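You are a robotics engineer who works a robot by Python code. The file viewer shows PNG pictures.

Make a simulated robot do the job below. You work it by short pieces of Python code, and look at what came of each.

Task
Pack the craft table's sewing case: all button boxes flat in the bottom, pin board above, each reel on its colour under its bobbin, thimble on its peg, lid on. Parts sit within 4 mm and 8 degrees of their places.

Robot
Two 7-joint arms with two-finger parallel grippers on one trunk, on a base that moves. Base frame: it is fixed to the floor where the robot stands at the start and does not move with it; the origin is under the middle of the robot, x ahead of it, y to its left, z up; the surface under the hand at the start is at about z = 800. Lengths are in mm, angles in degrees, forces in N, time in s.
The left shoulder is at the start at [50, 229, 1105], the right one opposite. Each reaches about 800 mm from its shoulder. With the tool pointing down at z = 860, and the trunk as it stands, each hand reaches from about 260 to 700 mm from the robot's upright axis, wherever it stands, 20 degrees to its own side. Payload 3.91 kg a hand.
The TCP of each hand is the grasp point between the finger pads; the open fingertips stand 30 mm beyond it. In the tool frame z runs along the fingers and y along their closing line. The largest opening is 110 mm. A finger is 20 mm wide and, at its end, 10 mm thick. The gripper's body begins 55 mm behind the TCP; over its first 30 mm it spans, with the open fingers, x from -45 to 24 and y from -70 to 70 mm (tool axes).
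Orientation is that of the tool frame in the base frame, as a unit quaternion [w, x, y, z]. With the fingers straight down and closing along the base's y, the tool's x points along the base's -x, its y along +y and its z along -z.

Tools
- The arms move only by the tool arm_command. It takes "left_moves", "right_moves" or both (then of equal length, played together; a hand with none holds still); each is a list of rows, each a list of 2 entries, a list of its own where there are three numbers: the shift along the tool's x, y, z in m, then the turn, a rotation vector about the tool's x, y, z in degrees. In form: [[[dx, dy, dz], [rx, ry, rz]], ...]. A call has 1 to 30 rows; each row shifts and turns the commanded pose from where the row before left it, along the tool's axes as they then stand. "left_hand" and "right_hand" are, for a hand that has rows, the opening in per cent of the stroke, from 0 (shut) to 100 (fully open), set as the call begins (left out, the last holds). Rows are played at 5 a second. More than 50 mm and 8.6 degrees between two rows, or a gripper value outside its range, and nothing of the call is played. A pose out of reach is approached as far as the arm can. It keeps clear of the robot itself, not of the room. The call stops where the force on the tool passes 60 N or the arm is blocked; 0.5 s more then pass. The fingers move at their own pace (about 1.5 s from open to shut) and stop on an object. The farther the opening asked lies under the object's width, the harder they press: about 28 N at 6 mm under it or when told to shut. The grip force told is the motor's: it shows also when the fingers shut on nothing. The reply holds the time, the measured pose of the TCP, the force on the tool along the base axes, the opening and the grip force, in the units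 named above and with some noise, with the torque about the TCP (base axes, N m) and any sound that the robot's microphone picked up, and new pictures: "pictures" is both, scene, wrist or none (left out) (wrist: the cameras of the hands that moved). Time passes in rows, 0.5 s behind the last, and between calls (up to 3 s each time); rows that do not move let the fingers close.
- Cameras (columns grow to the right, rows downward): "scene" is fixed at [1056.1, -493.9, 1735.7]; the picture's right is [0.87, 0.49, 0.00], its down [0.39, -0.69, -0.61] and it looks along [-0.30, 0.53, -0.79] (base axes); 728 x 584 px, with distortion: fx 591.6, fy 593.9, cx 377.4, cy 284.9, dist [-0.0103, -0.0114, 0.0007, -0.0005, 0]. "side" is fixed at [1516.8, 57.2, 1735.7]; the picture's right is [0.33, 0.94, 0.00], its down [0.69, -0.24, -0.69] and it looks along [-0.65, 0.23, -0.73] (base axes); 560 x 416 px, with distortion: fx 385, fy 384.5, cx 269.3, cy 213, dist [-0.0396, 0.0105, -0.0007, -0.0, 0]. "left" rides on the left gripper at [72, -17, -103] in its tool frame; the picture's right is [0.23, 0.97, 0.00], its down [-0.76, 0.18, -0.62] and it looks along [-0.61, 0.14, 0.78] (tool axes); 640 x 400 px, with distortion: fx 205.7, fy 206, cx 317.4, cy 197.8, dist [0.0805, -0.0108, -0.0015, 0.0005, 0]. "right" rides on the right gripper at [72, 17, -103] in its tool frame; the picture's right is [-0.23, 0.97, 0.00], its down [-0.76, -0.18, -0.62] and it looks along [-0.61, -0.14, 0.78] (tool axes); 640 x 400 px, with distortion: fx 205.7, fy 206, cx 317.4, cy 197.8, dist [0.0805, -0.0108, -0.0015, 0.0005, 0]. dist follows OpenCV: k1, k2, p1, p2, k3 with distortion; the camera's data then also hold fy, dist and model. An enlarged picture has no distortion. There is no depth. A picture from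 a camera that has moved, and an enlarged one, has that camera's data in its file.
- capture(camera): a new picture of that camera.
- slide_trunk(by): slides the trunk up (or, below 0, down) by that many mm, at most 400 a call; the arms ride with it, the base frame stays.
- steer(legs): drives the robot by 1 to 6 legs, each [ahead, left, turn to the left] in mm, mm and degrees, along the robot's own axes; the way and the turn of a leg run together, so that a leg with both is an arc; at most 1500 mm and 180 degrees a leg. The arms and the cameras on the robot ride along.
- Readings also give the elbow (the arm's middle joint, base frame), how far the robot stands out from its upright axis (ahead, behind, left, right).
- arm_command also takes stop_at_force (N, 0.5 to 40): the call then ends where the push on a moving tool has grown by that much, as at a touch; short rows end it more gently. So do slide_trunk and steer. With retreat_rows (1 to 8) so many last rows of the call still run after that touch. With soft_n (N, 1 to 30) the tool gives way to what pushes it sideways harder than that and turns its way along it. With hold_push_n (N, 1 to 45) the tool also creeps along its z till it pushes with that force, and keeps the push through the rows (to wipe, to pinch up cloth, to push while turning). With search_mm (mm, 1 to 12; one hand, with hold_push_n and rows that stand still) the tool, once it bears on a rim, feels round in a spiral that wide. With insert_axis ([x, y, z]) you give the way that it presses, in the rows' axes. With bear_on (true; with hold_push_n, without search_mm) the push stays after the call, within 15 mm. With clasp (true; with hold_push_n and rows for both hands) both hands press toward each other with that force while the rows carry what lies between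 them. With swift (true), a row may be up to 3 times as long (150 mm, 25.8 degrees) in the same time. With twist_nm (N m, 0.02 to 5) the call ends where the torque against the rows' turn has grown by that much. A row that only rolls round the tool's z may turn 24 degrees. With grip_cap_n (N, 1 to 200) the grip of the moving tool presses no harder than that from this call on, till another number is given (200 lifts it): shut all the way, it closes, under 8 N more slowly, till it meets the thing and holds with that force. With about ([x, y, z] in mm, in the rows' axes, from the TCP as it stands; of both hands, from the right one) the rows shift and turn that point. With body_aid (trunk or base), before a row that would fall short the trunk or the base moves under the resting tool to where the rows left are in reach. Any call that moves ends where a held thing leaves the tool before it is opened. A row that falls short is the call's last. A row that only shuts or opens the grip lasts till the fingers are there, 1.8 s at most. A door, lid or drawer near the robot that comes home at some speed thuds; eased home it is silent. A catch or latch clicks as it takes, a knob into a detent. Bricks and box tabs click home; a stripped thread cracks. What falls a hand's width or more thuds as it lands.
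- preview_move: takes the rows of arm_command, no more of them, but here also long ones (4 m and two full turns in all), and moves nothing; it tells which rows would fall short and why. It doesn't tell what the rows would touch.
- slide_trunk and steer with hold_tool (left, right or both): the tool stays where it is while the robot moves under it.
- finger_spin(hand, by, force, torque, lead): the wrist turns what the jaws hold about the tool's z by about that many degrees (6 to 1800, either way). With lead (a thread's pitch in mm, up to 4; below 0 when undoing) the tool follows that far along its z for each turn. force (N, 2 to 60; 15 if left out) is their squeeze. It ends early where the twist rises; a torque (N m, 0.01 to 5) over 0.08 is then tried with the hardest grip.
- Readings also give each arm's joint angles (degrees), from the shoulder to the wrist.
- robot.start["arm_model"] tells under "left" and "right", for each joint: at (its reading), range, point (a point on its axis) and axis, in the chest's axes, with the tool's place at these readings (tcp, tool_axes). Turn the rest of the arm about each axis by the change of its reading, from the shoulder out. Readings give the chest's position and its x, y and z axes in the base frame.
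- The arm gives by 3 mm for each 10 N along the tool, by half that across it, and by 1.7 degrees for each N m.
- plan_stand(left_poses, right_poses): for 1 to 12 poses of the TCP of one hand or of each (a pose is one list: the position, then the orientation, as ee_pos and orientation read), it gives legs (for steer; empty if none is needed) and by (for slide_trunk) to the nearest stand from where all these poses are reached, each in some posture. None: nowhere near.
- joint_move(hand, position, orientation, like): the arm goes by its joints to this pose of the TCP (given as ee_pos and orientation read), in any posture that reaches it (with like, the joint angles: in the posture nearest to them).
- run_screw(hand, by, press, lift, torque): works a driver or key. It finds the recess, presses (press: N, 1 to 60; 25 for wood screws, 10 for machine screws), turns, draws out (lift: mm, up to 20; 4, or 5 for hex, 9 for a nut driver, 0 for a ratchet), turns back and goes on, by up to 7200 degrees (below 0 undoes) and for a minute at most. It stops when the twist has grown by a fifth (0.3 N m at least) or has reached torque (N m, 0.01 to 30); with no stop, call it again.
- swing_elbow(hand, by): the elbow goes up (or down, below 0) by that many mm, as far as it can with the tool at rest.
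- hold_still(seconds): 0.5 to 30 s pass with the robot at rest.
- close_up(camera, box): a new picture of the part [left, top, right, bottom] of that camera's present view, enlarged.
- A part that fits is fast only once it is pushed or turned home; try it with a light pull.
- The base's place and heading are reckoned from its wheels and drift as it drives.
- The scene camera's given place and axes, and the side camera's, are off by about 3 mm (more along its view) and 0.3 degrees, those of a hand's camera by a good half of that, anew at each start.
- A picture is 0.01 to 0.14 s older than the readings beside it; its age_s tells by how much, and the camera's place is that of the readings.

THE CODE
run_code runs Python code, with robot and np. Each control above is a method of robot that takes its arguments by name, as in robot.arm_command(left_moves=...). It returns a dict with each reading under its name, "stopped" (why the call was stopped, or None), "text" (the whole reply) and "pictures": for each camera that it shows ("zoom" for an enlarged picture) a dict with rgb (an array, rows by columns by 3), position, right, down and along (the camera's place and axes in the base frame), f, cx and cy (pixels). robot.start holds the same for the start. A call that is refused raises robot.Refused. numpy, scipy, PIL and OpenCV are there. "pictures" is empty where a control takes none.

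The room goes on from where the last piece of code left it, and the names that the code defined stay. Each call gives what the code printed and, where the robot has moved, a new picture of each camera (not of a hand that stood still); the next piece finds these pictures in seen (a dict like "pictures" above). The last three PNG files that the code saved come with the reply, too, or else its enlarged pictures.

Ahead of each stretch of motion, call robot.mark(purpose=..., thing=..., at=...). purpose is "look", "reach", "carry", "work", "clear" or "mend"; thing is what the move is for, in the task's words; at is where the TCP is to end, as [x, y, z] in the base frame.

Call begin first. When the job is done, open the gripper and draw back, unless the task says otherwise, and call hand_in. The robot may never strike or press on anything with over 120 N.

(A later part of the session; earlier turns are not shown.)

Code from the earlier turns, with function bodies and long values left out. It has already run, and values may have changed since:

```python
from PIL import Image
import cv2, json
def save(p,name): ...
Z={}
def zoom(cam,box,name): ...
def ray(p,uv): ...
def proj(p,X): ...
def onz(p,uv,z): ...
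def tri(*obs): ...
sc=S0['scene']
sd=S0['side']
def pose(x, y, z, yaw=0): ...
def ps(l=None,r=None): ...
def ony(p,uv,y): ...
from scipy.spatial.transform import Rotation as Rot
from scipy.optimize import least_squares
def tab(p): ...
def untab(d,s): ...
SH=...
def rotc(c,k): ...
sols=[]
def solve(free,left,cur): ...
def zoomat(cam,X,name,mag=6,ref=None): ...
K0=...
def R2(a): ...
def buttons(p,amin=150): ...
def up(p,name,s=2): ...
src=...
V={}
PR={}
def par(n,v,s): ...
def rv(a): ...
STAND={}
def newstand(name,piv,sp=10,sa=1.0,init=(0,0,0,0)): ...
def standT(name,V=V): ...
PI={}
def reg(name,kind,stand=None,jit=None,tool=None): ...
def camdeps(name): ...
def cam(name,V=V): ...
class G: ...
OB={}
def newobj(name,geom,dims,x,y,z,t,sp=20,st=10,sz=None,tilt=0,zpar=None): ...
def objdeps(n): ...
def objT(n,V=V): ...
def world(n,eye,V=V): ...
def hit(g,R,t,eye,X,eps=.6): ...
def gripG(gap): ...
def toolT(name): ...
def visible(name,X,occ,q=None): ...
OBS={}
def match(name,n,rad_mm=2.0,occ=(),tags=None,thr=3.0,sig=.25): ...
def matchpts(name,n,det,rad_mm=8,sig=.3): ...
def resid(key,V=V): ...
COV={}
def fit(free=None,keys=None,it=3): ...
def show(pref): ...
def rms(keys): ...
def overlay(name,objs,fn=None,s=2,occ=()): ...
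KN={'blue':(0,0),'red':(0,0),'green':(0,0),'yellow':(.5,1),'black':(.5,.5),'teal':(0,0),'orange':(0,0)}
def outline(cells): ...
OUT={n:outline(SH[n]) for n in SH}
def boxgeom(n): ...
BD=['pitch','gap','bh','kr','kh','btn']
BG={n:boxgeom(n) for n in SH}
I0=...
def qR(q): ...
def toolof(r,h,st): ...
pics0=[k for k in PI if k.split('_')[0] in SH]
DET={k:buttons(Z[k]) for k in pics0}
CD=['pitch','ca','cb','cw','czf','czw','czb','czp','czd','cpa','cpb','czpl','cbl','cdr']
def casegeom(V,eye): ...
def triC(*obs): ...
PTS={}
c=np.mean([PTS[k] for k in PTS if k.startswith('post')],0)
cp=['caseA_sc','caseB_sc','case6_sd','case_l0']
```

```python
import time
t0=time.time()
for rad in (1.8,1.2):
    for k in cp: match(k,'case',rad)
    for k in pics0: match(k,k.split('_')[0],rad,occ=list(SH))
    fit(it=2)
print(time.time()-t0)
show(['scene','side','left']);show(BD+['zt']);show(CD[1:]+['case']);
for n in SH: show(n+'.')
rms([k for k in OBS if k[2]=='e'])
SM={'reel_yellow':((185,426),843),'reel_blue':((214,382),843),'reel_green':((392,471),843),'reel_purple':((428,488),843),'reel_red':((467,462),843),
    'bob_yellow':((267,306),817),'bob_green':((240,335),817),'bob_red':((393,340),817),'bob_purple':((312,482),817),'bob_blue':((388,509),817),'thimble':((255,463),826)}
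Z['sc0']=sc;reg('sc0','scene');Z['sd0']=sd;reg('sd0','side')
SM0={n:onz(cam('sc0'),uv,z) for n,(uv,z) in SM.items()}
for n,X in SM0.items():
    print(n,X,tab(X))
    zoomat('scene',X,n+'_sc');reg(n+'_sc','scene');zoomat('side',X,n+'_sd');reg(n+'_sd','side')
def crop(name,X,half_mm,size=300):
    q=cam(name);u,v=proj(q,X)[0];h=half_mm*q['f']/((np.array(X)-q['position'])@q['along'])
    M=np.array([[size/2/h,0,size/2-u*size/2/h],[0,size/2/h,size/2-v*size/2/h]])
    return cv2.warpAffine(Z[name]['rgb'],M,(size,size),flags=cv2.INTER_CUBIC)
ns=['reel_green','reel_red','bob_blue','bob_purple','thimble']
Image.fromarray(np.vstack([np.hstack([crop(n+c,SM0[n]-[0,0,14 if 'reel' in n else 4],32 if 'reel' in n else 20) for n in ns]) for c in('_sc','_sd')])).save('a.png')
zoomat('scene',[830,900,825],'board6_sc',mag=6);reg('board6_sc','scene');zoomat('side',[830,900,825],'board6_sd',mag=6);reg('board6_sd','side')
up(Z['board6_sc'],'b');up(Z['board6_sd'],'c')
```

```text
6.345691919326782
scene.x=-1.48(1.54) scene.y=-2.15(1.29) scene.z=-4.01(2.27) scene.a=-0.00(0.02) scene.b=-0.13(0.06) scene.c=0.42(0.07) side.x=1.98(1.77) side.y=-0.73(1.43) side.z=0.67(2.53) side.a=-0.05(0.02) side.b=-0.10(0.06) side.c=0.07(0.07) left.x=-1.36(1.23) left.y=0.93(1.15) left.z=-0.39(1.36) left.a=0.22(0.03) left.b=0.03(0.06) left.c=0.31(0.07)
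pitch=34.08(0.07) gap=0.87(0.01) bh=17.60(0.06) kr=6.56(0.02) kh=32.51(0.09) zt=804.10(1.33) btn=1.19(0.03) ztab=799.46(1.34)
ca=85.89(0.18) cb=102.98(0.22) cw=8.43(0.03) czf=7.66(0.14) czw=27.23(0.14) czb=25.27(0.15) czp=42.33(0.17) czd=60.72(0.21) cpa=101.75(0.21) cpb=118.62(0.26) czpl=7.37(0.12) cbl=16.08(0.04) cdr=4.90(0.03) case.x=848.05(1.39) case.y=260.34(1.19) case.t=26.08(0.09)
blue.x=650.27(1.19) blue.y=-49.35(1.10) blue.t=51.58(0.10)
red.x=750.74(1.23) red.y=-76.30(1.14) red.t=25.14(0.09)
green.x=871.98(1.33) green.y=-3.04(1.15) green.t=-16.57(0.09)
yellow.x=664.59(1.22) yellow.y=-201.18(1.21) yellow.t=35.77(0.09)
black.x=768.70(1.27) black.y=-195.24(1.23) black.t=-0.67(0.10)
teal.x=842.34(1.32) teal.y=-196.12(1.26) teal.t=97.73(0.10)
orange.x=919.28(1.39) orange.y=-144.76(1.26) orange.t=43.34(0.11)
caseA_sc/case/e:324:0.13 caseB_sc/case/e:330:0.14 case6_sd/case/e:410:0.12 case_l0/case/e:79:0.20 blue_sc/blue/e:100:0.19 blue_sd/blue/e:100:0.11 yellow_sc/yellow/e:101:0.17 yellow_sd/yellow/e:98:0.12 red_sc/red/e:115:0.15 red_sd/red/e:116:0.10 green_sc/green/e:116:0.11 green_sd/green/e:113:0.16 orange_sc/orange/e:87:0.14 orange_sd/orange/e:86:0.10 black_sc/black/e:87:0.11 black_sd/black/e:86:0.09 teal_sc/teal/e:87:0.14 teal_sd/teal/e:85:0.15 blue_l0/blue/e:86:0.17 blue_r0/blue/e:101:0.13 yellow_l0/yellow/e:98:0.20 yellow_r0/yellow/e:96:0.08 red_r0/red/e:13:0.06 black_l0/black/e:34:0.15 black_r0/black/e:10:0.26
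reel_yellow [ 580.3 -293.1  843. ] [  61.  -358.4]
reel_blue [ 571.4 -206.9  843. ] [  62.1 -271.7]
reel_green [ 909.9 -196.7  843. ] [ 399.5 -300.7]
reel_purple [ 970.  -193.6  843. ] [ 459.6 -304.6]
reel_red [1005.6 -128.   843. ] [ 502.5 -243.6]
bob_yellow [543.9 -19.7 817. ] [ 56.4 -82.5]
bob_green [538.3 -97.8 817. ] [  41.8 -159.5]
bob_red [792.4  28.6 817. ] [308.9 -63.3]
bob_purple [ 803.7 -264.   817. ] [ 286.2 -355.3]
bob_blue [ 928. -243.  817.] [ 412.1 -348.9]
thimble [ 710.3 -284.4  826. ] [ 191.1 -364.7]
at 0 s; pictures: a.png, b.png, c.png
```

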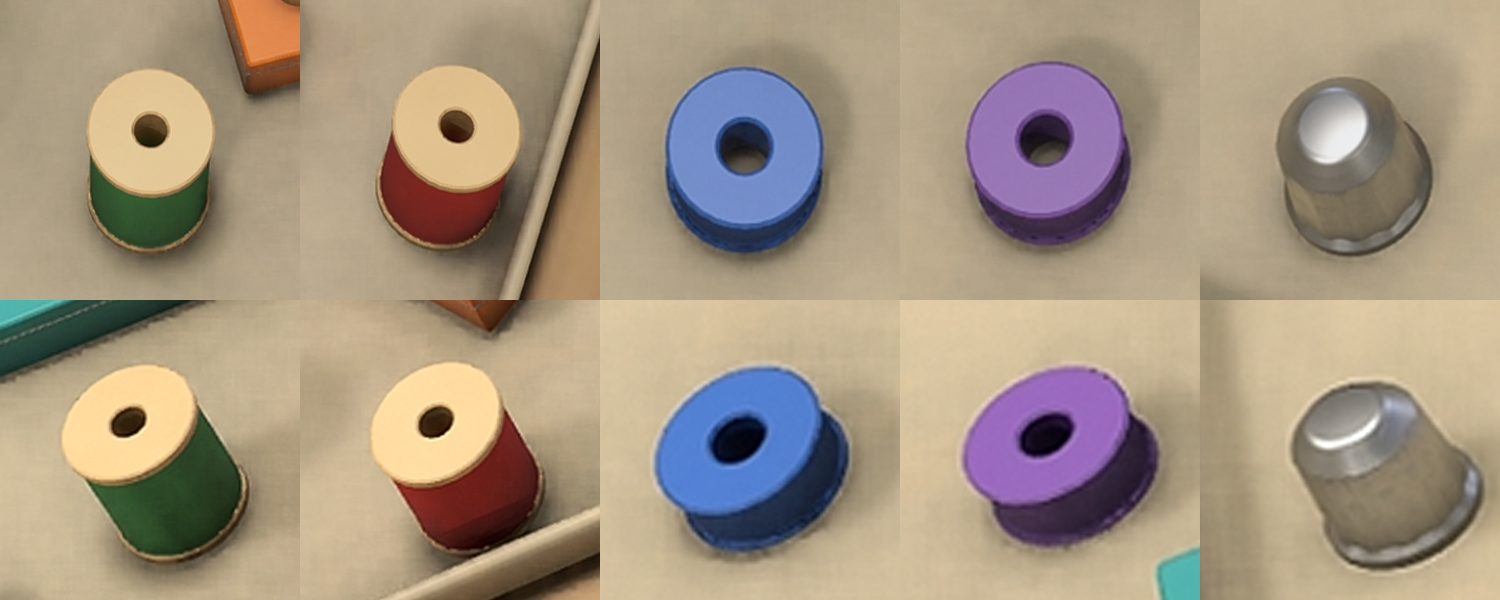

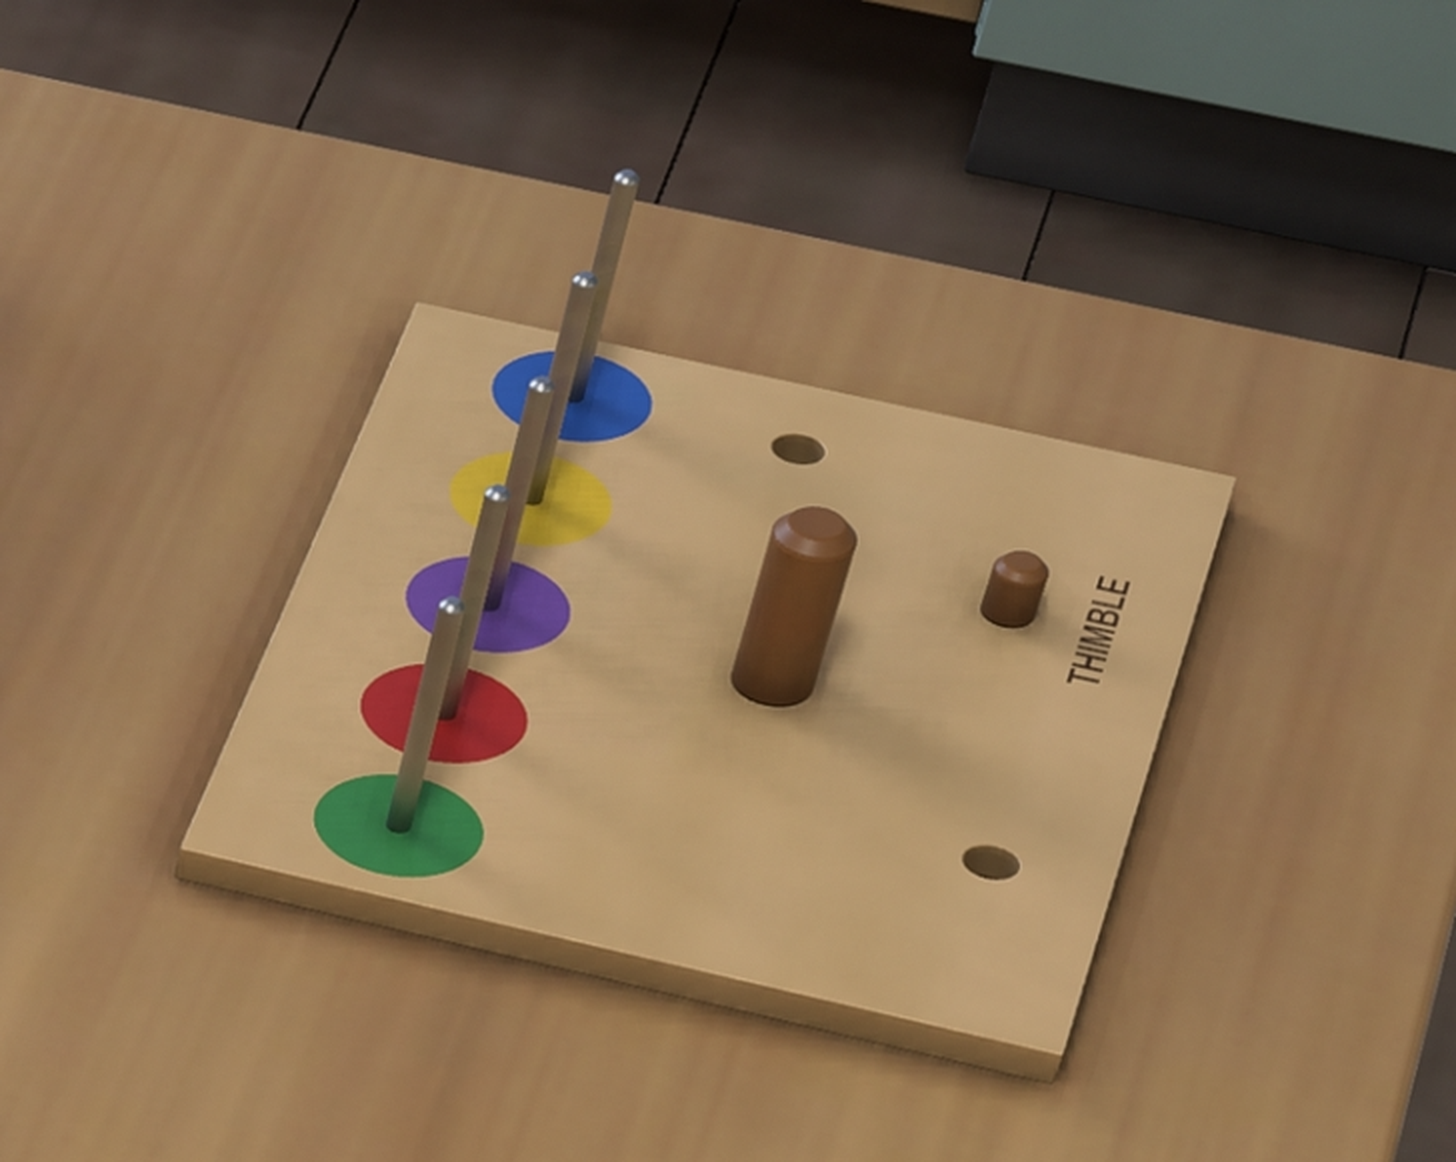

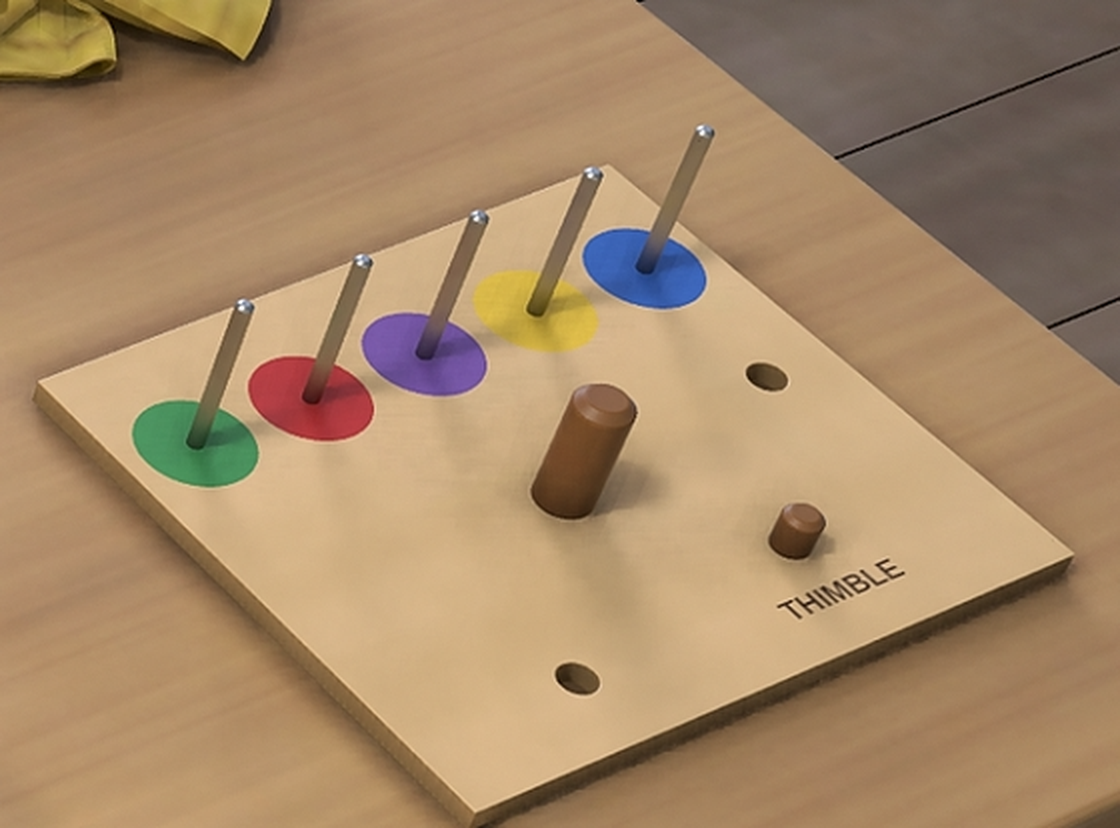

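```python
for k,v,s in [('pa',94,2),('pb',111.3,2),('pth',8,1.5),('pu',-51,3),('pv',0,2),('pp',43.4,1),('pdr',17,1.5),('ppr',2.5,.5),('pph',55,3),('phr',6,.7),('pku',11.3,2),('pkv',-4.5,2),('pkr',9,1),('pkh',40,3),('ptu',54.5,2),('ptv',41.5,2),('ptr',6,1),('pthh',12.5,2)]: par(k,v,s)
PD=['pitch','pa','pb','pth','pu','pv','pp','pdr','ppr','pph','phr','pku','pkv','pkr','pkh','ptu','ptv','ptr','pthh']
PINS=['green','red','purple','yellow','blue']
def boardgeom(V,eye):
    g=G();a,b,h,p=V['pa'],V['pb'],V['pth'],V['pitch']
    g.rect(0,0,a,b,h,16,'edge',.04);g.rect(0,0,a,b,.1,12,'bot',.04);g.box.append(((-a,-b,0),(a,b,h)))
    for i in range(5):
        u,v=V['pu'],V['pv']+(i-2)*V['pp'];g.circ(u,v,V['pdr'],h,24,'disc');g.sil(u,v,V['ppr'],h,h+V['pph']-2,eye,8,'pin');g.circ(u,v,V['ppr']-.3,h+V['pph']-1.2,8,'ptip');g.cyl.append((u,v,V['ppr'],h,h+V['pph']-1.5))
    for u,v in((0,2.5),(2,-1.5)): g.circ(u*p,v*p,V['phr'],h,16,'hole')
    for u,v,r,hh,ch in((V['pku'],V['pkv'],V['pkr'],V['pkh'],2.8),(V['ptu'],V['ptv'],V['ptr'],V['pthh'],1.8)):
        g.sil(u,v,r,h,h+hh-ch,eye,7,'knob');g.circ(u,v,r,h,16,'knob');g.circ(u,v,r-ch,h+hh,12,'ktop');g.cyl.append((u,v,r,h,h+hh-ch))
    return g.done()
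B={}
for n,a,b in [('c1',(191,132),(302,62)),('c2',(605,220),(507,233)),('c3',(517,513),(245,346)),('c4',(73,408),(53,157)),('h1',(384,205),(373,154)),('h2',(481,414),(290,286)),('blue',(271,178),(320,106)),('green',(182,396),(123,183))]:
    B[n],e=triC(('board_sc',a),('board_sd',b));print(n,B[n],e)
c=np.mean([B[k] for k in('c1','c2','c3','c4')],0);d=(B['c2']-B['c1'])+(B['c3']-B['c4'])
newobj('board',boardgeom,PD,c[0],c[1],0,np.degrees(np.arctan2(d[1],d[0])),zpar='ztab')
for k in('blue','green'): print(R2(-V['board.t'])@(B[k]-c)[:2])
for k,v,s in [('rr',13.5,1),('rh',34,3),('rhole',3.7,.6),('rthr',12.6,1),('br',10.3,1),('bhh',11.5,2),('bhole',3.7,.6),('tr0',9.8,1),('tr1',8,1),('th1',17.5,2),('tr2',4.8,1),('th2',21.5,2)]: par(k,v,s)
def reelgeom(V,eye):
    g=G();g.circ(0,0,V['rr'],V['rh']-.3,32,'top');g.circ(0,0,V['rhole'],V['rh'],20,'hole');g.circ(0,0,V['rr'],.4,32,'bot');g.sil(0,0,V['rthr'],2,V['rh']-2,eye,8,'side')
    g.cyl+=[(0,0,V['rthr'],0,V['rh']),(0,0,V['rr'],V['rh']-2,V['rh']-.3),(0,0,V['rr'],0.4,2)];return g.done()
def bobgeom(V,eye):
    g=G();g.circ(0,0,V['br'],V['bhh']-.2,32,'top');g.circ(0,0,V['bhole'],V['bhh'],20,'hole');g.circ(0,0,V['br'],.3,32,'bot')
    g.cyl+=[(0,0,V['br']-1.5,0,V['bhh']),(0,0,V['br'],V['bhh']-1.5,V['bhh']-.2),(0,0,V['br'],0.3,1.5)];return g.done()
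def thimgeom(V,eye):
    g=G();g.circ(0,0,V['tr0'],.6,32,'bot');g.circ(0,0,V['tr1'],V['th1'],24,'sh');g.circ(0,0,V['tr2'],V['th2'],16,'top')
    g.cyl+=[(0,0,V['tr1'],0,V['th1']),(0,0,V['tr0'],.6,1.6),(0,0,V['tr2'],0,V['th2'])];return g.done()
GEO={'reel':(reelgeom,['rr','rh','rhole','rthr']),'bob':(bobgeom,['br','bhh','bhole']),'thimble':(thimgeom,['tr0','tr1','th1','tr2','th2'])}
cent={'reel_green':((151,130),(127,122)),'reel_red':((157,125),(135,122)),'bob_blue':((145,146),(138,140)),'bob_purple':((144,140),(145,135)),'thimble':((133,124),(143,117))}
def uncrop(name,X,half_mm,uv,size=300):
    q=cam(name);u,v=proj(q,X)[0];h=half_mm*q['f']/((np.array(X)-q['position'])@q['along']);return np.array([u,v])+(np.array(uv)-size/2)*2*h/size
for n,(a,b) in cent.items():
    X=SM0[n]-[0,0,14 if 'reel' in n else 4];h=32 if 'reel' in n else 20
    print(n,*triC((n+'_sc',uncrop(n+'_sc',X,h,a)),(n+'_sd',uncrop(n+'_sd',X,h,b))))
for rad in(2.5,1.5):
    for k in('board6_sc','board6_sd'): match(k,'board',rad)
    fit(it=2)
show(PD+['board']);show(['scene','side','left','zt']);rms([k for k in OBS if k[1]=='board'])
overlay('board6_sc',['board'],'a');overlay('board6_sd',['board'],'b')
```

```text
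c1 [728.5 997.1 806.8] [0.5 0.5]
c2 [ 914.3 1019.4  806.2] [0.7 0.7]
c3 [939.2 799.9 805.7] [0.3 0.3]
c4 [754.  777.5 807. ] [0.3 0.3]
h1 [823.9 984.  806.5] [0.3 0.3]
h2 [906.8 856.4 806.4] [0.2 0.2]
blue [772.6 979.  807.5] [0. 0.]
green [791.4 808.1 806.7] [0. 0.]
[-51.3  87.3]
[-53.  -84.6]
reel_green [ 910.2 -197.2  842.2] [0.1 0.1]
reel_red [1005.5 -127.7  842.1] [0.1 0.1]
bob_blue [ 927.6 -243.6  815.6] [0.1 0.1]
bob_purple [ 802.9 -263.8  815.3] [0. 0.]
thimble [ 707.9 -283.7  826.3] [0.1 0.1]
pitch=34.08(0.07) pa=93.74(0.19) pb=110.83(0.24) pth=6.82(0.10) pu=-52.16(0.11) pv=0.54(0.07) pp=43.06(0.09) pdr=17.93(0.05) ppr=2.68(0.03) pph=55.94(0.13) phr=5.86(0.06) pku=11.97(0.07) pkv=-4.65(0.15) pkr=8.87(0.05) pkh=40.01(0.17) ptu=55.12(0.13) ptv=40.45(0.17) ptr=5.94(0.05) pthh=12.82(0.15) board.x=833.35(1.94) board.y=899.36(2.02) board.t=6.47(0.09)
scene.x=-1.04(1.52) scene.y=-2.23(1.26) scene.z=-4.11(2.23) scene.a=-0.01(0.02) scene.b=-0.15(0.06) scene.c=0.43(0.07) side.x=1.65(1.75) side.y=-0.49(1.41) side.z=0.47(2.47) side.a=-0.04(0.02) side.b=-0.08(0.06) side.c=0.07(0.06) left.x=-1.36(1.22) left.y=0.84(1.15) left.z=-0.47(1.35) left.a=0.21(0.03) left.b=0.03(0.06) left.c=0.30(0.07) zt=804.17(1.32) ztab=799.60(1.33)
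board6_sc/board/e:393:0.06 board6_sd/board/e:424:0.07
at 0 s; pictures: a.png, b.png
```

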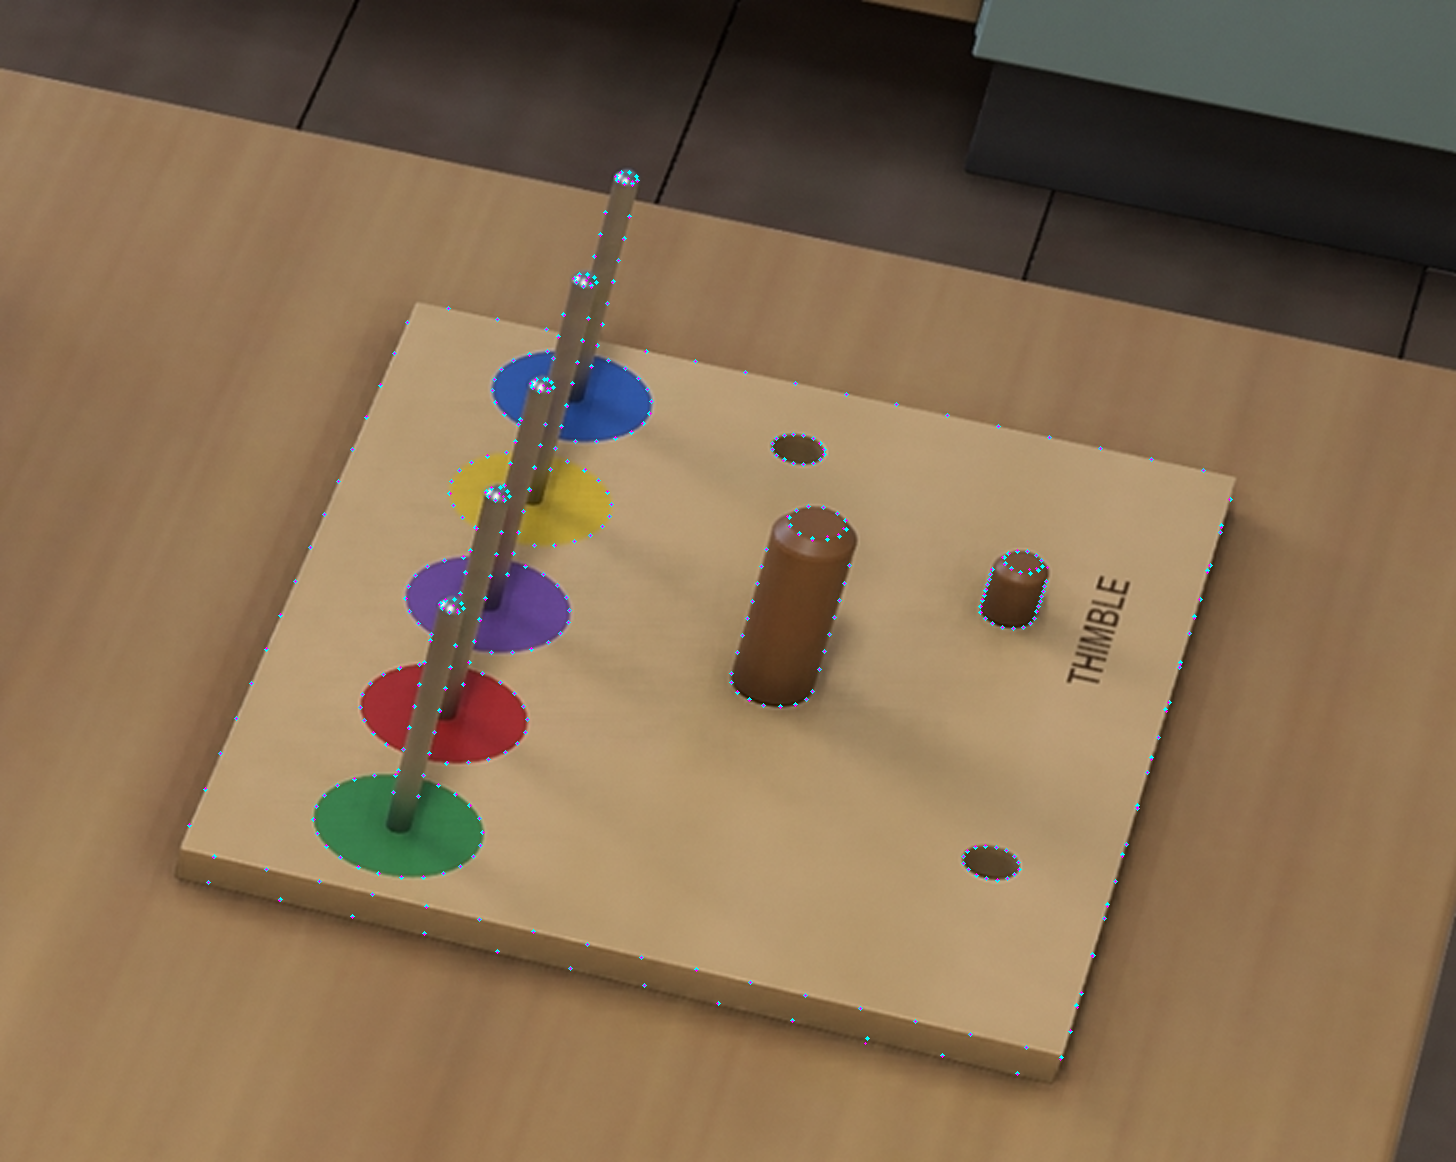

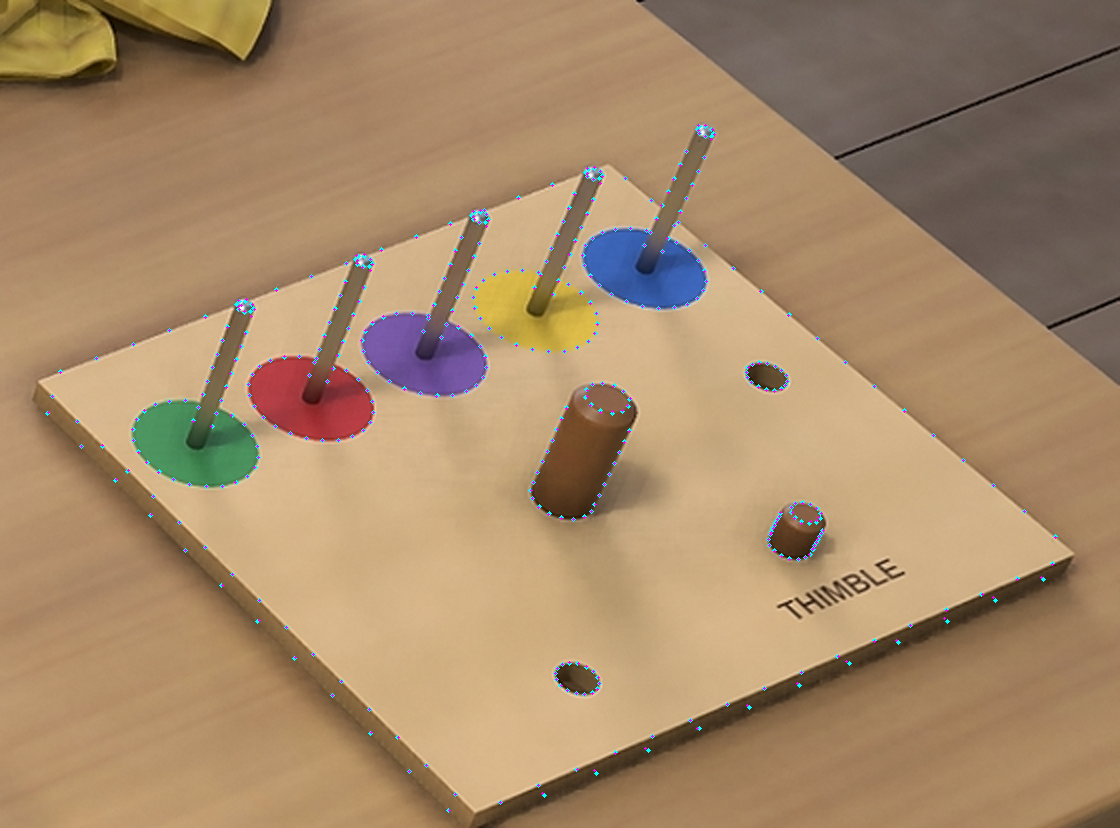

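```python
par('pdz',.3,.4);PD.append('pdz')
def boardgeom(V,eye):
    g=G();a,b,h,p=V['pa'],V['pb'],V['pth'],V['pitch']
    g.rect(0,0,a,b,h,16,'edge',.04);g.rect(0,0,a,b,.1,12,'bot',.04);g.box.append(((-a,-b,0),(a,b,h)))
    for i in range(5):
        u,v=V['pu'],V['pv']+(i-2)*V['pp'];g.circ(u,v,V['pdr'],h+V['pdz'],24,'disc');g.sil(u,v,V['ppr'],h,h+V['pph']-2,eye,8,'pin');g.circ(u,v,V['ppr']-.3,h+V['pph']-1.2,8,'ptip');g.cyl.append((u,v,V['ppr'],h,h+V['pph']-1.5))
    for u,v in((0,2.5),(2,-1.5)): g.circ(u*p,v*p,V['phr'],h,16,'hole')
    for u,v,r,hh,ch in((V['pku'],V['pkv'],V['pkr'],V['pkh'],2.8),(V['ptu'],V['ptv'],V['ptr'],V['pthh'],1.8)):
        g.sil(u,v,r,h,h+hh-ch,eye,7,'knob');g.circ(u,v,r,h,16,'knob');g.circ(u,v,r-ch,h+hh,12,'ktop');g.cyl.append((u,v,r,h,h+hh-ch))
    return g.done()
OB['board']['geom']=boardgeom;OB['board']['dims']=PD
par('rh',38,2);par('th2',22,2);par('th1',18,2)
def holecen(name,X):
    q=cam(name);u,v=proj(q,X)[0];ppm=q['f']/((X-q['position'])@q['along']);g=Z[name]['rgb'].astype(float).max(2);yy,xx=np.mgrid[:g.shape[0],:g.shape[1]]
    m=(np.hypot(xx-u,yy-v)<7*ppm);t=(np.percentile(g[m],10)+np.percentile(g[m],85))/2;w=m&(g<t);return np.array([xx[w].mean(),yy[w].mean()])
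for n in SM0:
    k=n.split('_')[0];z={'reel':842.2,'bob':815.5,'thimble':826.3}[k]
    X=np.array([707.9,-283.7,z]) if k=='thimble' else onz(cam(n+'_sc'),holecen(n+'_sc',np.array([*SM0[n][:2],z])),z)
    newobj(n,*GEO[k],X[0],X[1],0,0,st=1e-5,zpar='zt')
for rad in(2,1.3,1):
    for n in SM0:
        for c in('_sc','_sd'): match(n+c,n,rad,occ=list(SH))
    fit(free=lambda d:d.split('.')[0] in SM0 or any(d in g[1] for g in GEO.values()),it=2)
fit(it=2)
for g in GEO.values(): print({k:round(V[k],2) for k in g[1]})
for n in SM0: print(n,round(V[n+'.x'],1),round(V[n+'.y'],1),tab([V[n+'.x'],V[n+'.y']]))
show(['pv','pu','pdz','pth']);rms([k for k in OBS if k[1] in SM0])
def ovcrop(name,objs,X,half_mm,size=300,occ=()):
    s=3;im=overlay(name,objs,s=s,occ=occ);q=cam(name);u,v=(proj(q,X)[0]+.5)*s-.5;h=s*half_mm*q['f']/((np.array(X)-q['position'])@q['along'])
    M=np.array([[size/2/h,0,size/2-u*size/2/h],[0,size/2/h,size/2-v*size/2/h]]);return cv2.warpAffine(im,M,(size,size),flags=cv2.INTER_AREA)
Image.fromarray(np.vstack([np.hstack([ovcrop(n+c,[n],SM0[n]-[0,0,14 if 'reel' in n else 4],30 if 'reel' in n else 18) for n in ['reel_blue','reel_yellow','bob_green','bob_yellow','thimble']]) for c in('_sc','_sd')])).save('a.png')
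L={}
for n,a,b in [('top NL',(65,286),(82,119)),('top NR',(531,378),(254,295)),('top FR',(621,141),(477,205)),('top FL',(191,60),(293,42)),('bot NR',(511,542),(243,397)),('bot NL',(71,448),(81,222)),('rim NR',(513,521),(244,383)),('h1',(284,155),(245,108)),('h2',(423,168),(313,151)),('h3',(416,220),(297,181))]:
    L[n],e=triC(('lid_sc',a),('lid_sd',b));print(n,L[n],e)
zoomat('left',[576,582,880],'lid_l0',mag=3.5);reg('lid_l0','left','s0',tool=toolof(robot.start,'left','s0'));up(Z['lid_l0'],'b')
zoomat('scene',[576,582,900],'lid6_sc');reg('lid6_sc','scene');up(Z['lid6_sc'],'c')
```

```text
{'rr': np.float64(13.32), 'rh': np.float64(37.79), 'rhole': np.float64(3.58), 'rthr': np.float64(12.76)}
{'br': np.float64(10.39), 'bhh': np.float64(11.36), 'bhole': np.float64(3.43)}
{'tr0': np.float64(9.99), 'tr1': np.float64(7.97), 'th1': np.float64(18.68), 'tr2': np.float64(4.76), 'th2': np.float64(21.58)}
reel_yellow 578.5 -297.3 [  58.7 -362.3]
reel_blue 571.5 -209.1 [  61.9 -273.9]
reel_green 910.0 -197.2 [ 399.6 -301.3]
reel_purple 969.9 -195.0 [ 459.3 -306. ]
reel_red 1005.5 -127.8 [ 502.4 -243.4]
bob_yellow 543.7 -19.3 [ 56.3 -82.1]
bob_green 537.8 -99.3 [  41.2 -160.9]
bob_red 792.6 30.2 [309.2 -61.8]
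bob_purple 802.9 -263.8 [ 285.4 -355. ]
bob_blue 927.4 -243.9 [ 411.4 -349.7]
thimble 707.6 -283.8 [ 188.5 -363.8]
pth=6.78(0.10) pu=-52.10(0.12) pv=0.25(0.14) pthh=12.91(0.16) pdz=0.25(0.10)
reel_yellow_sc/reel_yellow/e:87:0.06 reel_yellow_sd/reel_yellow/e:85:0.07 reel_blue_sc/reel_blue/e:87:0.09 reel_blue_sd/reel_blue/e:86:0.08 reel_green_sc/reel_green/e:85:0.11 reel_green_sd/reel_green/e:87:0.09 reel_purple_sc/reel_purple/e:85:0.13 reel_purple_sd/reel_purple/e:85:0.10 reel_red_sc/reel_red/e:85:0.11 reel_red_sd/reel_red/e:85:0.08 bob_yellow_sc/bob_yellow/e:72:0.06 bob_yellow_sd/bob_yellow/e:65:0.10 bob_green_sc/bob_green/e:72:0.05 bob_green_sd/bob_green/e:71:0.14 bob_red_sc/bob_red/e:72:0.07 bob_red_sd/bob_red/e:72:0.07 bob_purple_sc/bob_purple/e:70:0.11 bob_purple_sd/bob_purple/e:71:0.08 bob_blue_sc/bob_blue/e:70:0.18 bob_blue_sd/bob_blue/e:72:0.07 thimble_sc/thimble/e:63:0.14 thimble_sd/thimble/e:58:0.15
top NL [477.4 462.9 901.9] [0.6 0.6]
top NR [707.6 505.5 902.6] [0.1 0.1]
top FR [670.9 702.8 901.3] [0.7 0.7]
top FL [441.3 660.4 904. ] [0.9 0.9]
bot NR [708.  506.2 800. ] [0.3 0.3]
bot NL [477.  464.3 798.1] [0.3 0.3]
rim NR [707.7 505.8 814.3] [0.5 0.5]
h1 [542.2 570.  931.8] [0.1 0.1]
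h2 [605.8 596.3 929.9] [0.5 0.5]
h3 [609.5 584.2 908.2] [0.2 0.2]
at 0 s; pictures: a.png, b.png, c.png
```

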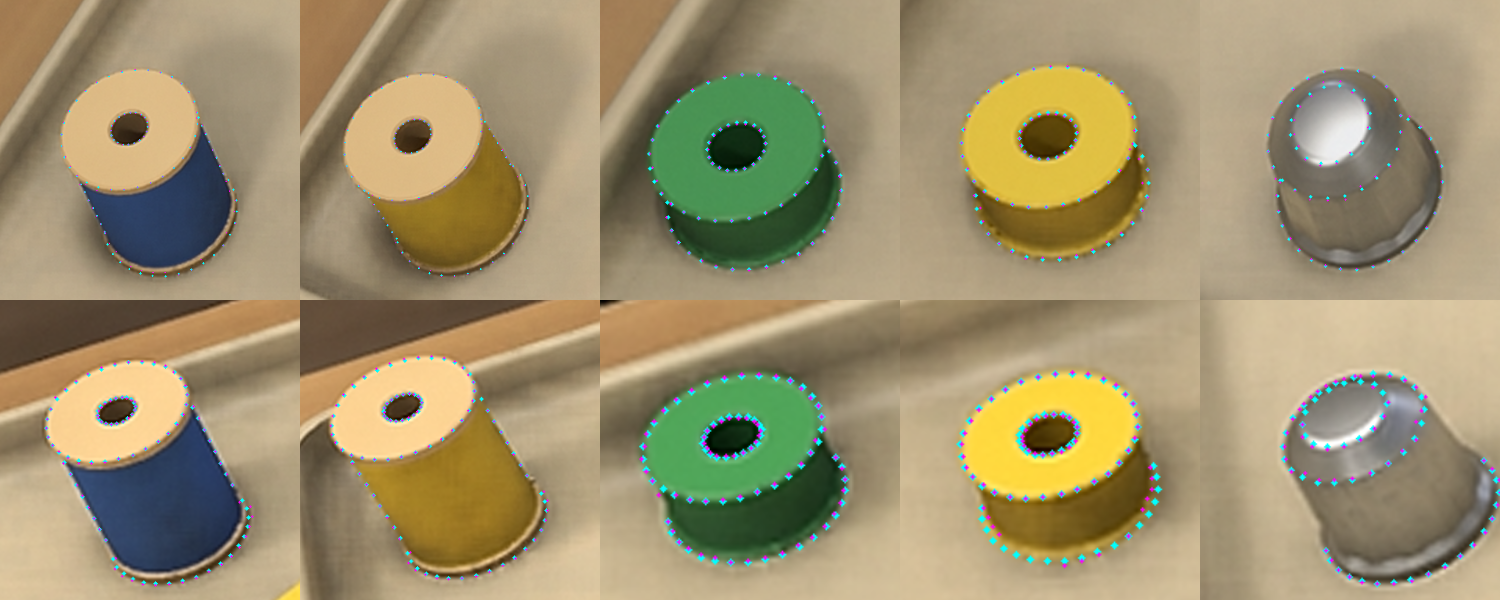

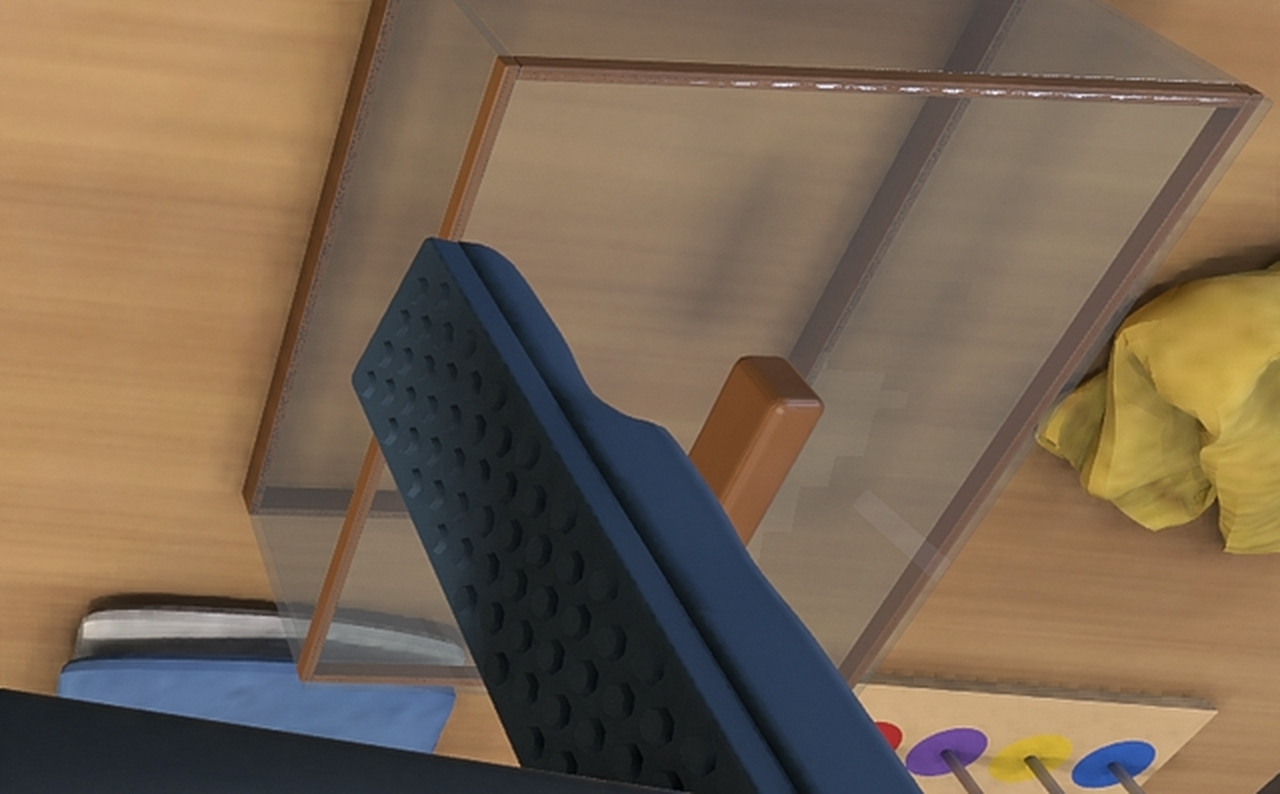

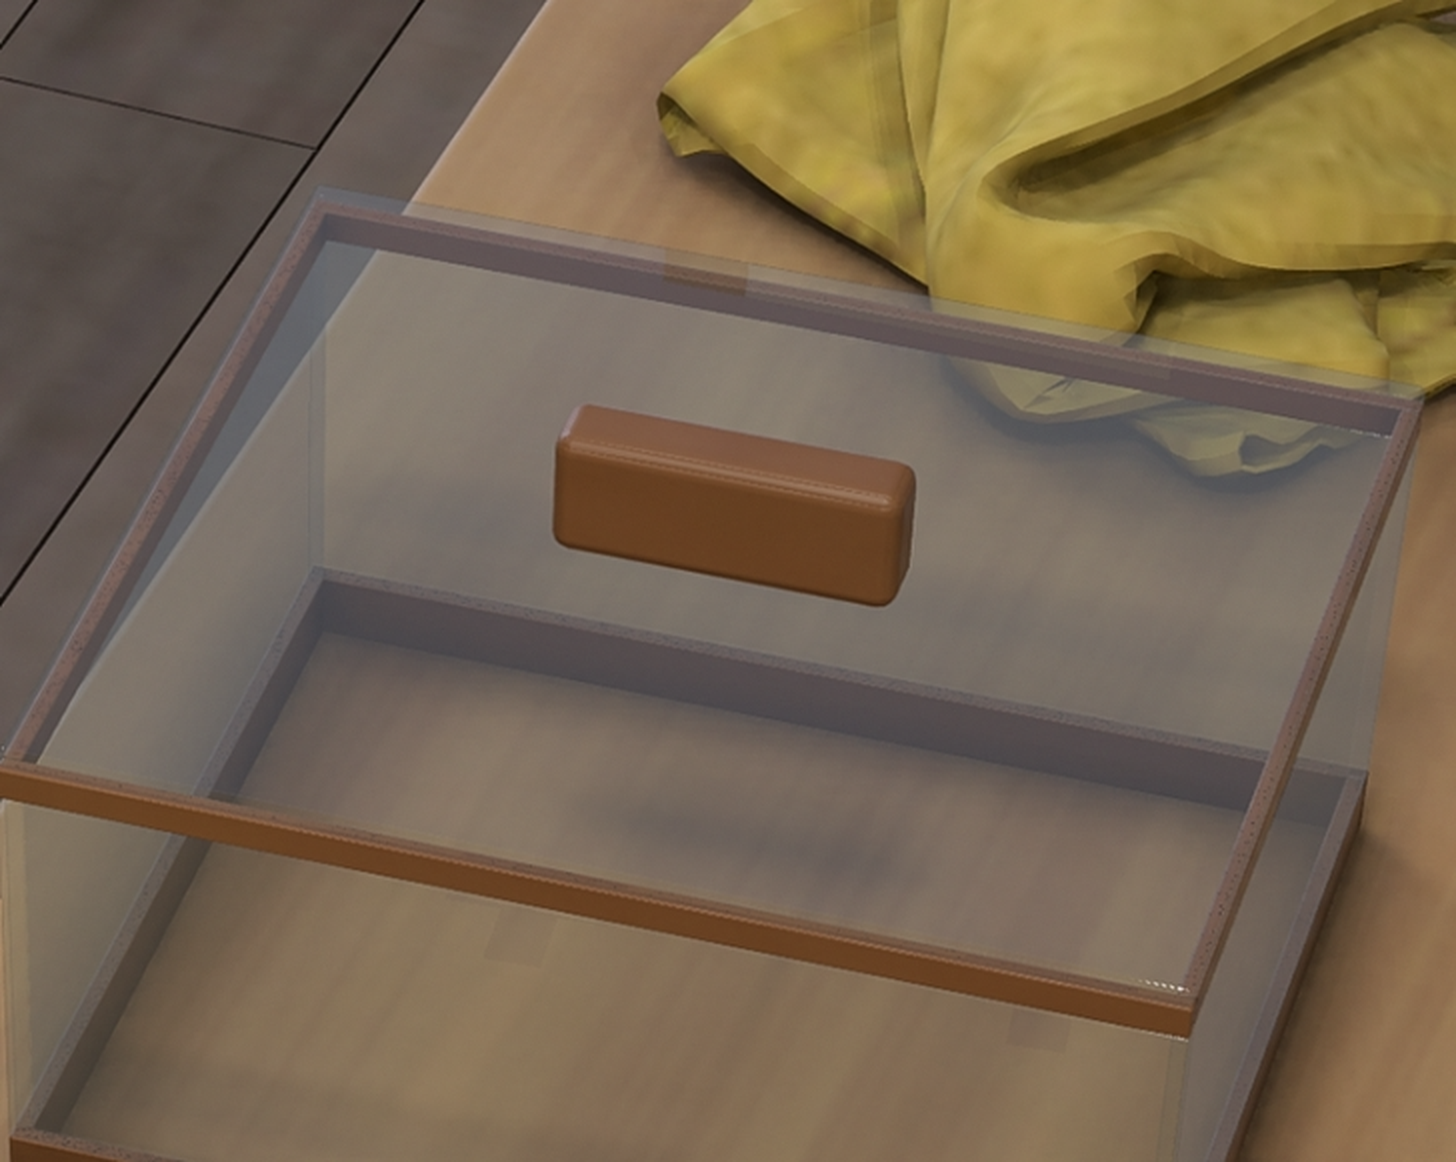

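```python
src2=r'''
from scipy.spatial.transform import Slerp
R0=np.diag([-1.,1,-1])
def RY(psi,tilt=0,tdir=None):
    R=rv([0,0,psi])@R0
    if tilt:
        a=np.radians(psi if tdir is None else tdir);R=rv(tilt*np.array([np.sin(a),-np.cos(a),0]))@R
    return R
def yawof(R): return np.degrees(np.arctan2(-R[1,0],-R[0,0]))
def rows_of(P,Rs):
    out=[]
    for i in range(1,len(P)):
        out.append([(Rs[i-1].T@(P[i]-P[i-1])/1000).round(6).tolist(),np.degrees(Rot.from_matrix(Rs[i-1].T@Rs[i]).as_rotvec()).round(4).tolist()])
    return out
def curve(pts,rad):
    pts=[np.array(p,float) for p in pts];out=[pts[0]]
    for i in range(1,len(pts)-1):
        a,b,c=pts[i-1:i+2];la,lc=np.linalg.norm(b-a),np.linalg.norm(c-b);r=rad[i-1] if hasattr(rad,'__len__') else rad
        ra=min(r,la*(.5 if i>1 else .75));rc=min(r,lc*(.5 if i<len(pts)-2 else .75));p0=b+(a-b)/la*ra;p1=b+(c-b)/lc*rc
        for t in np.linspace(0,1,20): out.append((1-t)**2*p0+2*t*(1-t)*b+t*t*p1)
    out.append(pts[-1]);out=np.array(out);s=np.r_[0,np.cumsum(np.linalg.norm(np.diff(out,axis=0),axis=1))];return out,s
def path(pts,Ra,Rb,rad=40,v=42,w=7.8,acc=11,hold0=0,hold1=0,vend=None):
    C,s=curve(pts,rad);L=max(s[-1],1e-6);rvv=Rot.from_matrix(Rb@Ra.T).as_rotvec();ang=np.degrees(np.linalg.norm(rvv))
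    ss=np.linspace(0,L,400);h0,h1=min(hold0,.4*L),min(hold1,.4*L);x=np.clip((ss-h0)/(L-h0-h1),0,1)
    k=.2;fr=np.where(x<k,x*x/(2*k*(1-k)),np.where(x>1-k,1-(1-x)**2/(2*k*(1-k)),(x-k/2)/(1-k)))
    dfr=np.gradient(fr,ss)*ang;vm=np.minimum(v,w/np.maximum(dfr,1e-9));ds=ss[1]-ss[0];vm[0]=min(vm[0],2);vm[-1]=min(vm[-1],2)
    for i in range(1,400): vm[i]=min(vm[i],np.sqrt(vm[i-1]**2+2*acc*ds))
    for i in range(398,-1,-1): vm[i]=min(vm[i],np.sqrt(vm[i+1]**2+2*(vend or acc*.7)*ds))
    T=np.r_[0,np.cumsum(2*ds/(vm[1:]+vm[:-1]))];n=max(1,int(np.ceil(T[-1])));si=np.interp(np.linspace(0,T[-1],n+1),T,ss)
    P=np.stack([np.interp(si,s,C[:,j]) for j in range(3)],1);f=np.interp(si,ss,fr)
    return P,[Rot.from_rotvec(rvv*a).as_matrix()@Ra for a in f]
AM=robot.start['arm_model']
def fk(q,h='left'):
    m=AM[h];R=np.eye(3);t=np.zeros(3);pts=[]
    for i in range(7):
        a=np.array(m['axis'][i]);a/=np.linalg.norm(a);p=np.array(m['point'][i]);pts.append(R@p+t);Ri=rv(a*(q[i]-m['at'][i]));t=t+R@(p-Ri@p);R=R@Ri
    return R@np.array(m['tcp'])+t,R@np.array(m['tool_axes']).T,np.array(pts)
def ik(p,R,q0,h='left'):
    rg=np.array(AM[h]['range']);mid=rg.mean(1);hw=(rg[:,1]-rg[:,0])/2
    def f(q):
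        a,b,_=fk(q,h);return np.r_[a-p,3*np.degrees(Rot.from_matrix(b@R.T).as_rotvec()),.002*(q-q0),.3*((q-mid)/hw)**5]
    s=least_squares(f,np.clip(q0,rg[:,0]+.1,rg[:,1]-.1),bounds=(rg[:,0],rg[:,1]));return s.x,np.linalg.norm(s.fun[:6])
'''
open('mv.py','w').write(src2);exec(src2)
def opos(n,z=None): return np.array([V[n+'.x'],V[n+'.y'],V[OB[n]['zpar']] if z is None else z])
SOL=sols[0]
def target(n):
    k,off,_=SOL[n];kn=np.array(rotc([KN[n]],k)[0])+off;R,t=objT('case')
    return R@np.array([(kn[0]-2)*V['pitch'],(kn[1]-2.5)*V['pitch'],V['czf']])+t,V['case.t']+90*k
def wrap(a): return (a+180)%360-180
PSI={'green':-62,'orange':-2,'red':-20,'yellow':0,'blue':25,'teal':0,'black':-5}
def torobot(p,R,st):
    Rb=rv([0,0,st[2]]);return Rb.T@(np.array(p)-[st[0],st[1],0]),Rb.T@R
stA=(*untab(-292,15),6.65-80);print(stA)
def check(seq,st,dz=0,prev=True):
    q=np.array(AM['left']['at']);P=[np.array(robot.start['left_ee_pos'])];Rs=[qR(robot.start['left_orientation'])]
    for nm,p,R in seq:
        pr,Rr=torobot(p,R,st);pr=pr-[0,0,dz];q,e=ik(pr-[0,0,1104.5],Rr,q);print(f'{nm:14s}',pr,q,round(e,1),'elbow',fk(q)[2][3]+[0,0,1104.5+dz]);P.append(pr);Rs.append(Rr)
    return P,Rs
seq=[]
for n in PSI:
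    T,th=target(n);d=wrap(th-V[n+'.t'])
    seq+=[(n,opos(n,855),RY(PSI[n])),(n+' place',T+[0,0,51],RY(PSI[n]+d))]
P,Rs=check(seq,stA)
print(robot.preview_move(left_moves=rows_of(P[:8],Rs[:8]))['text'])
print(robot.preview_move(left_moves=rows_of(P[:1]+P[7:],Rs[:1]+Rs[7:]))['text'])
```

```text
(np.float64(186.48800043683), np.float64(36.84393699203294), -73.35)
green          [234.7 645.4 855. ] [ 12.4 116.4 -58.4  90.1 124.  -50.7 -17.8] 0.0 elbow [  33.9  514.3 1226.4]
green place    [-52.6 762.3 858. ] [  63.9  125.5 -110.6   60.9  127.1  -63.6   67.5] 0.0 elbow [-101.1  492.2 1170.8]
orange         [384.  650.1 855. ] [ 82.7  82.1 -93.4  63.1  94.  -80.1  52. ] 0.0 elbow [ 111.6  533.3 1095.4]
orange place   [-80.6 723.1 858. ] [  68.8  135.8 -109.4   73.   117.2  -63.4   72. ] 0.0 elbow [-147.5  458.5 1174.1]
red            [270.1 508.2 855. ] [ 69.  107.1 -85.6 115.2  88.8 -73.3  61.9] 0.0 elbow [ -16.9  531.1 1131.8]
red place      [ 20.3 739.9 858. ] [  78.4  127.1 -101.8   72.7  103.5  -72.2   -2.9] 0.0 elbow [-118.8  488.  1135.2]
yellow         [365.1 389.9 855. ] [ 81.5  83.1 -92.4 115.6  84.4 -80.7 106.4] 0.0 elbow [ 106.2  534.4 1095.3]
yellow place   [ -5.  683.9 858. ] [  69.3  137.  -103.1   89.4  107.   -63.7   10.3] 0.0 elbow [-151.5  454.4 1175.7]
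blue           [215.5 419.7 855. ] [ 69.7 113.9 -89.6 137.3  81.9 -71.7 123.1] 0.0 elbow [ -50.7  520.5 1142. ]
blue place     [ 65.  678.3 858. ] [ 73.2 130.8 -98.9  91.9 101.  -68.2  31. ] 0.0 elbow [-130.3  476.7 1155.7]
teal           [411.2 561.7 855. ] [ 81.1  81.3 -90.5  79.5  90.4 -80.6  71.5] 0.0 elbow [ 116.   532.4 1094. ]
teal place     [  3.4 633.5 858. ] [  51.9  139.9 -103.4  103.   116.3  -48.7   41.1] 0.0 elbow [-129.5  443.6 1239.6]
black          [389.2 491.3 855. ] [ 75.1  84.9 -84.7  97.3  87.5 -80.7  80.9] 0.0 elbow [  96.   536.  1094.2]
black place    [-83.4 636.3 858. ] [  46.8  143.3 -114.5   97.5  132.7  -42.3   21.4] 0.0 elbow [-128.9  429.  1261. ]
every row is in reach
every row is in reach
at 0 s; pictures: scene, side
```

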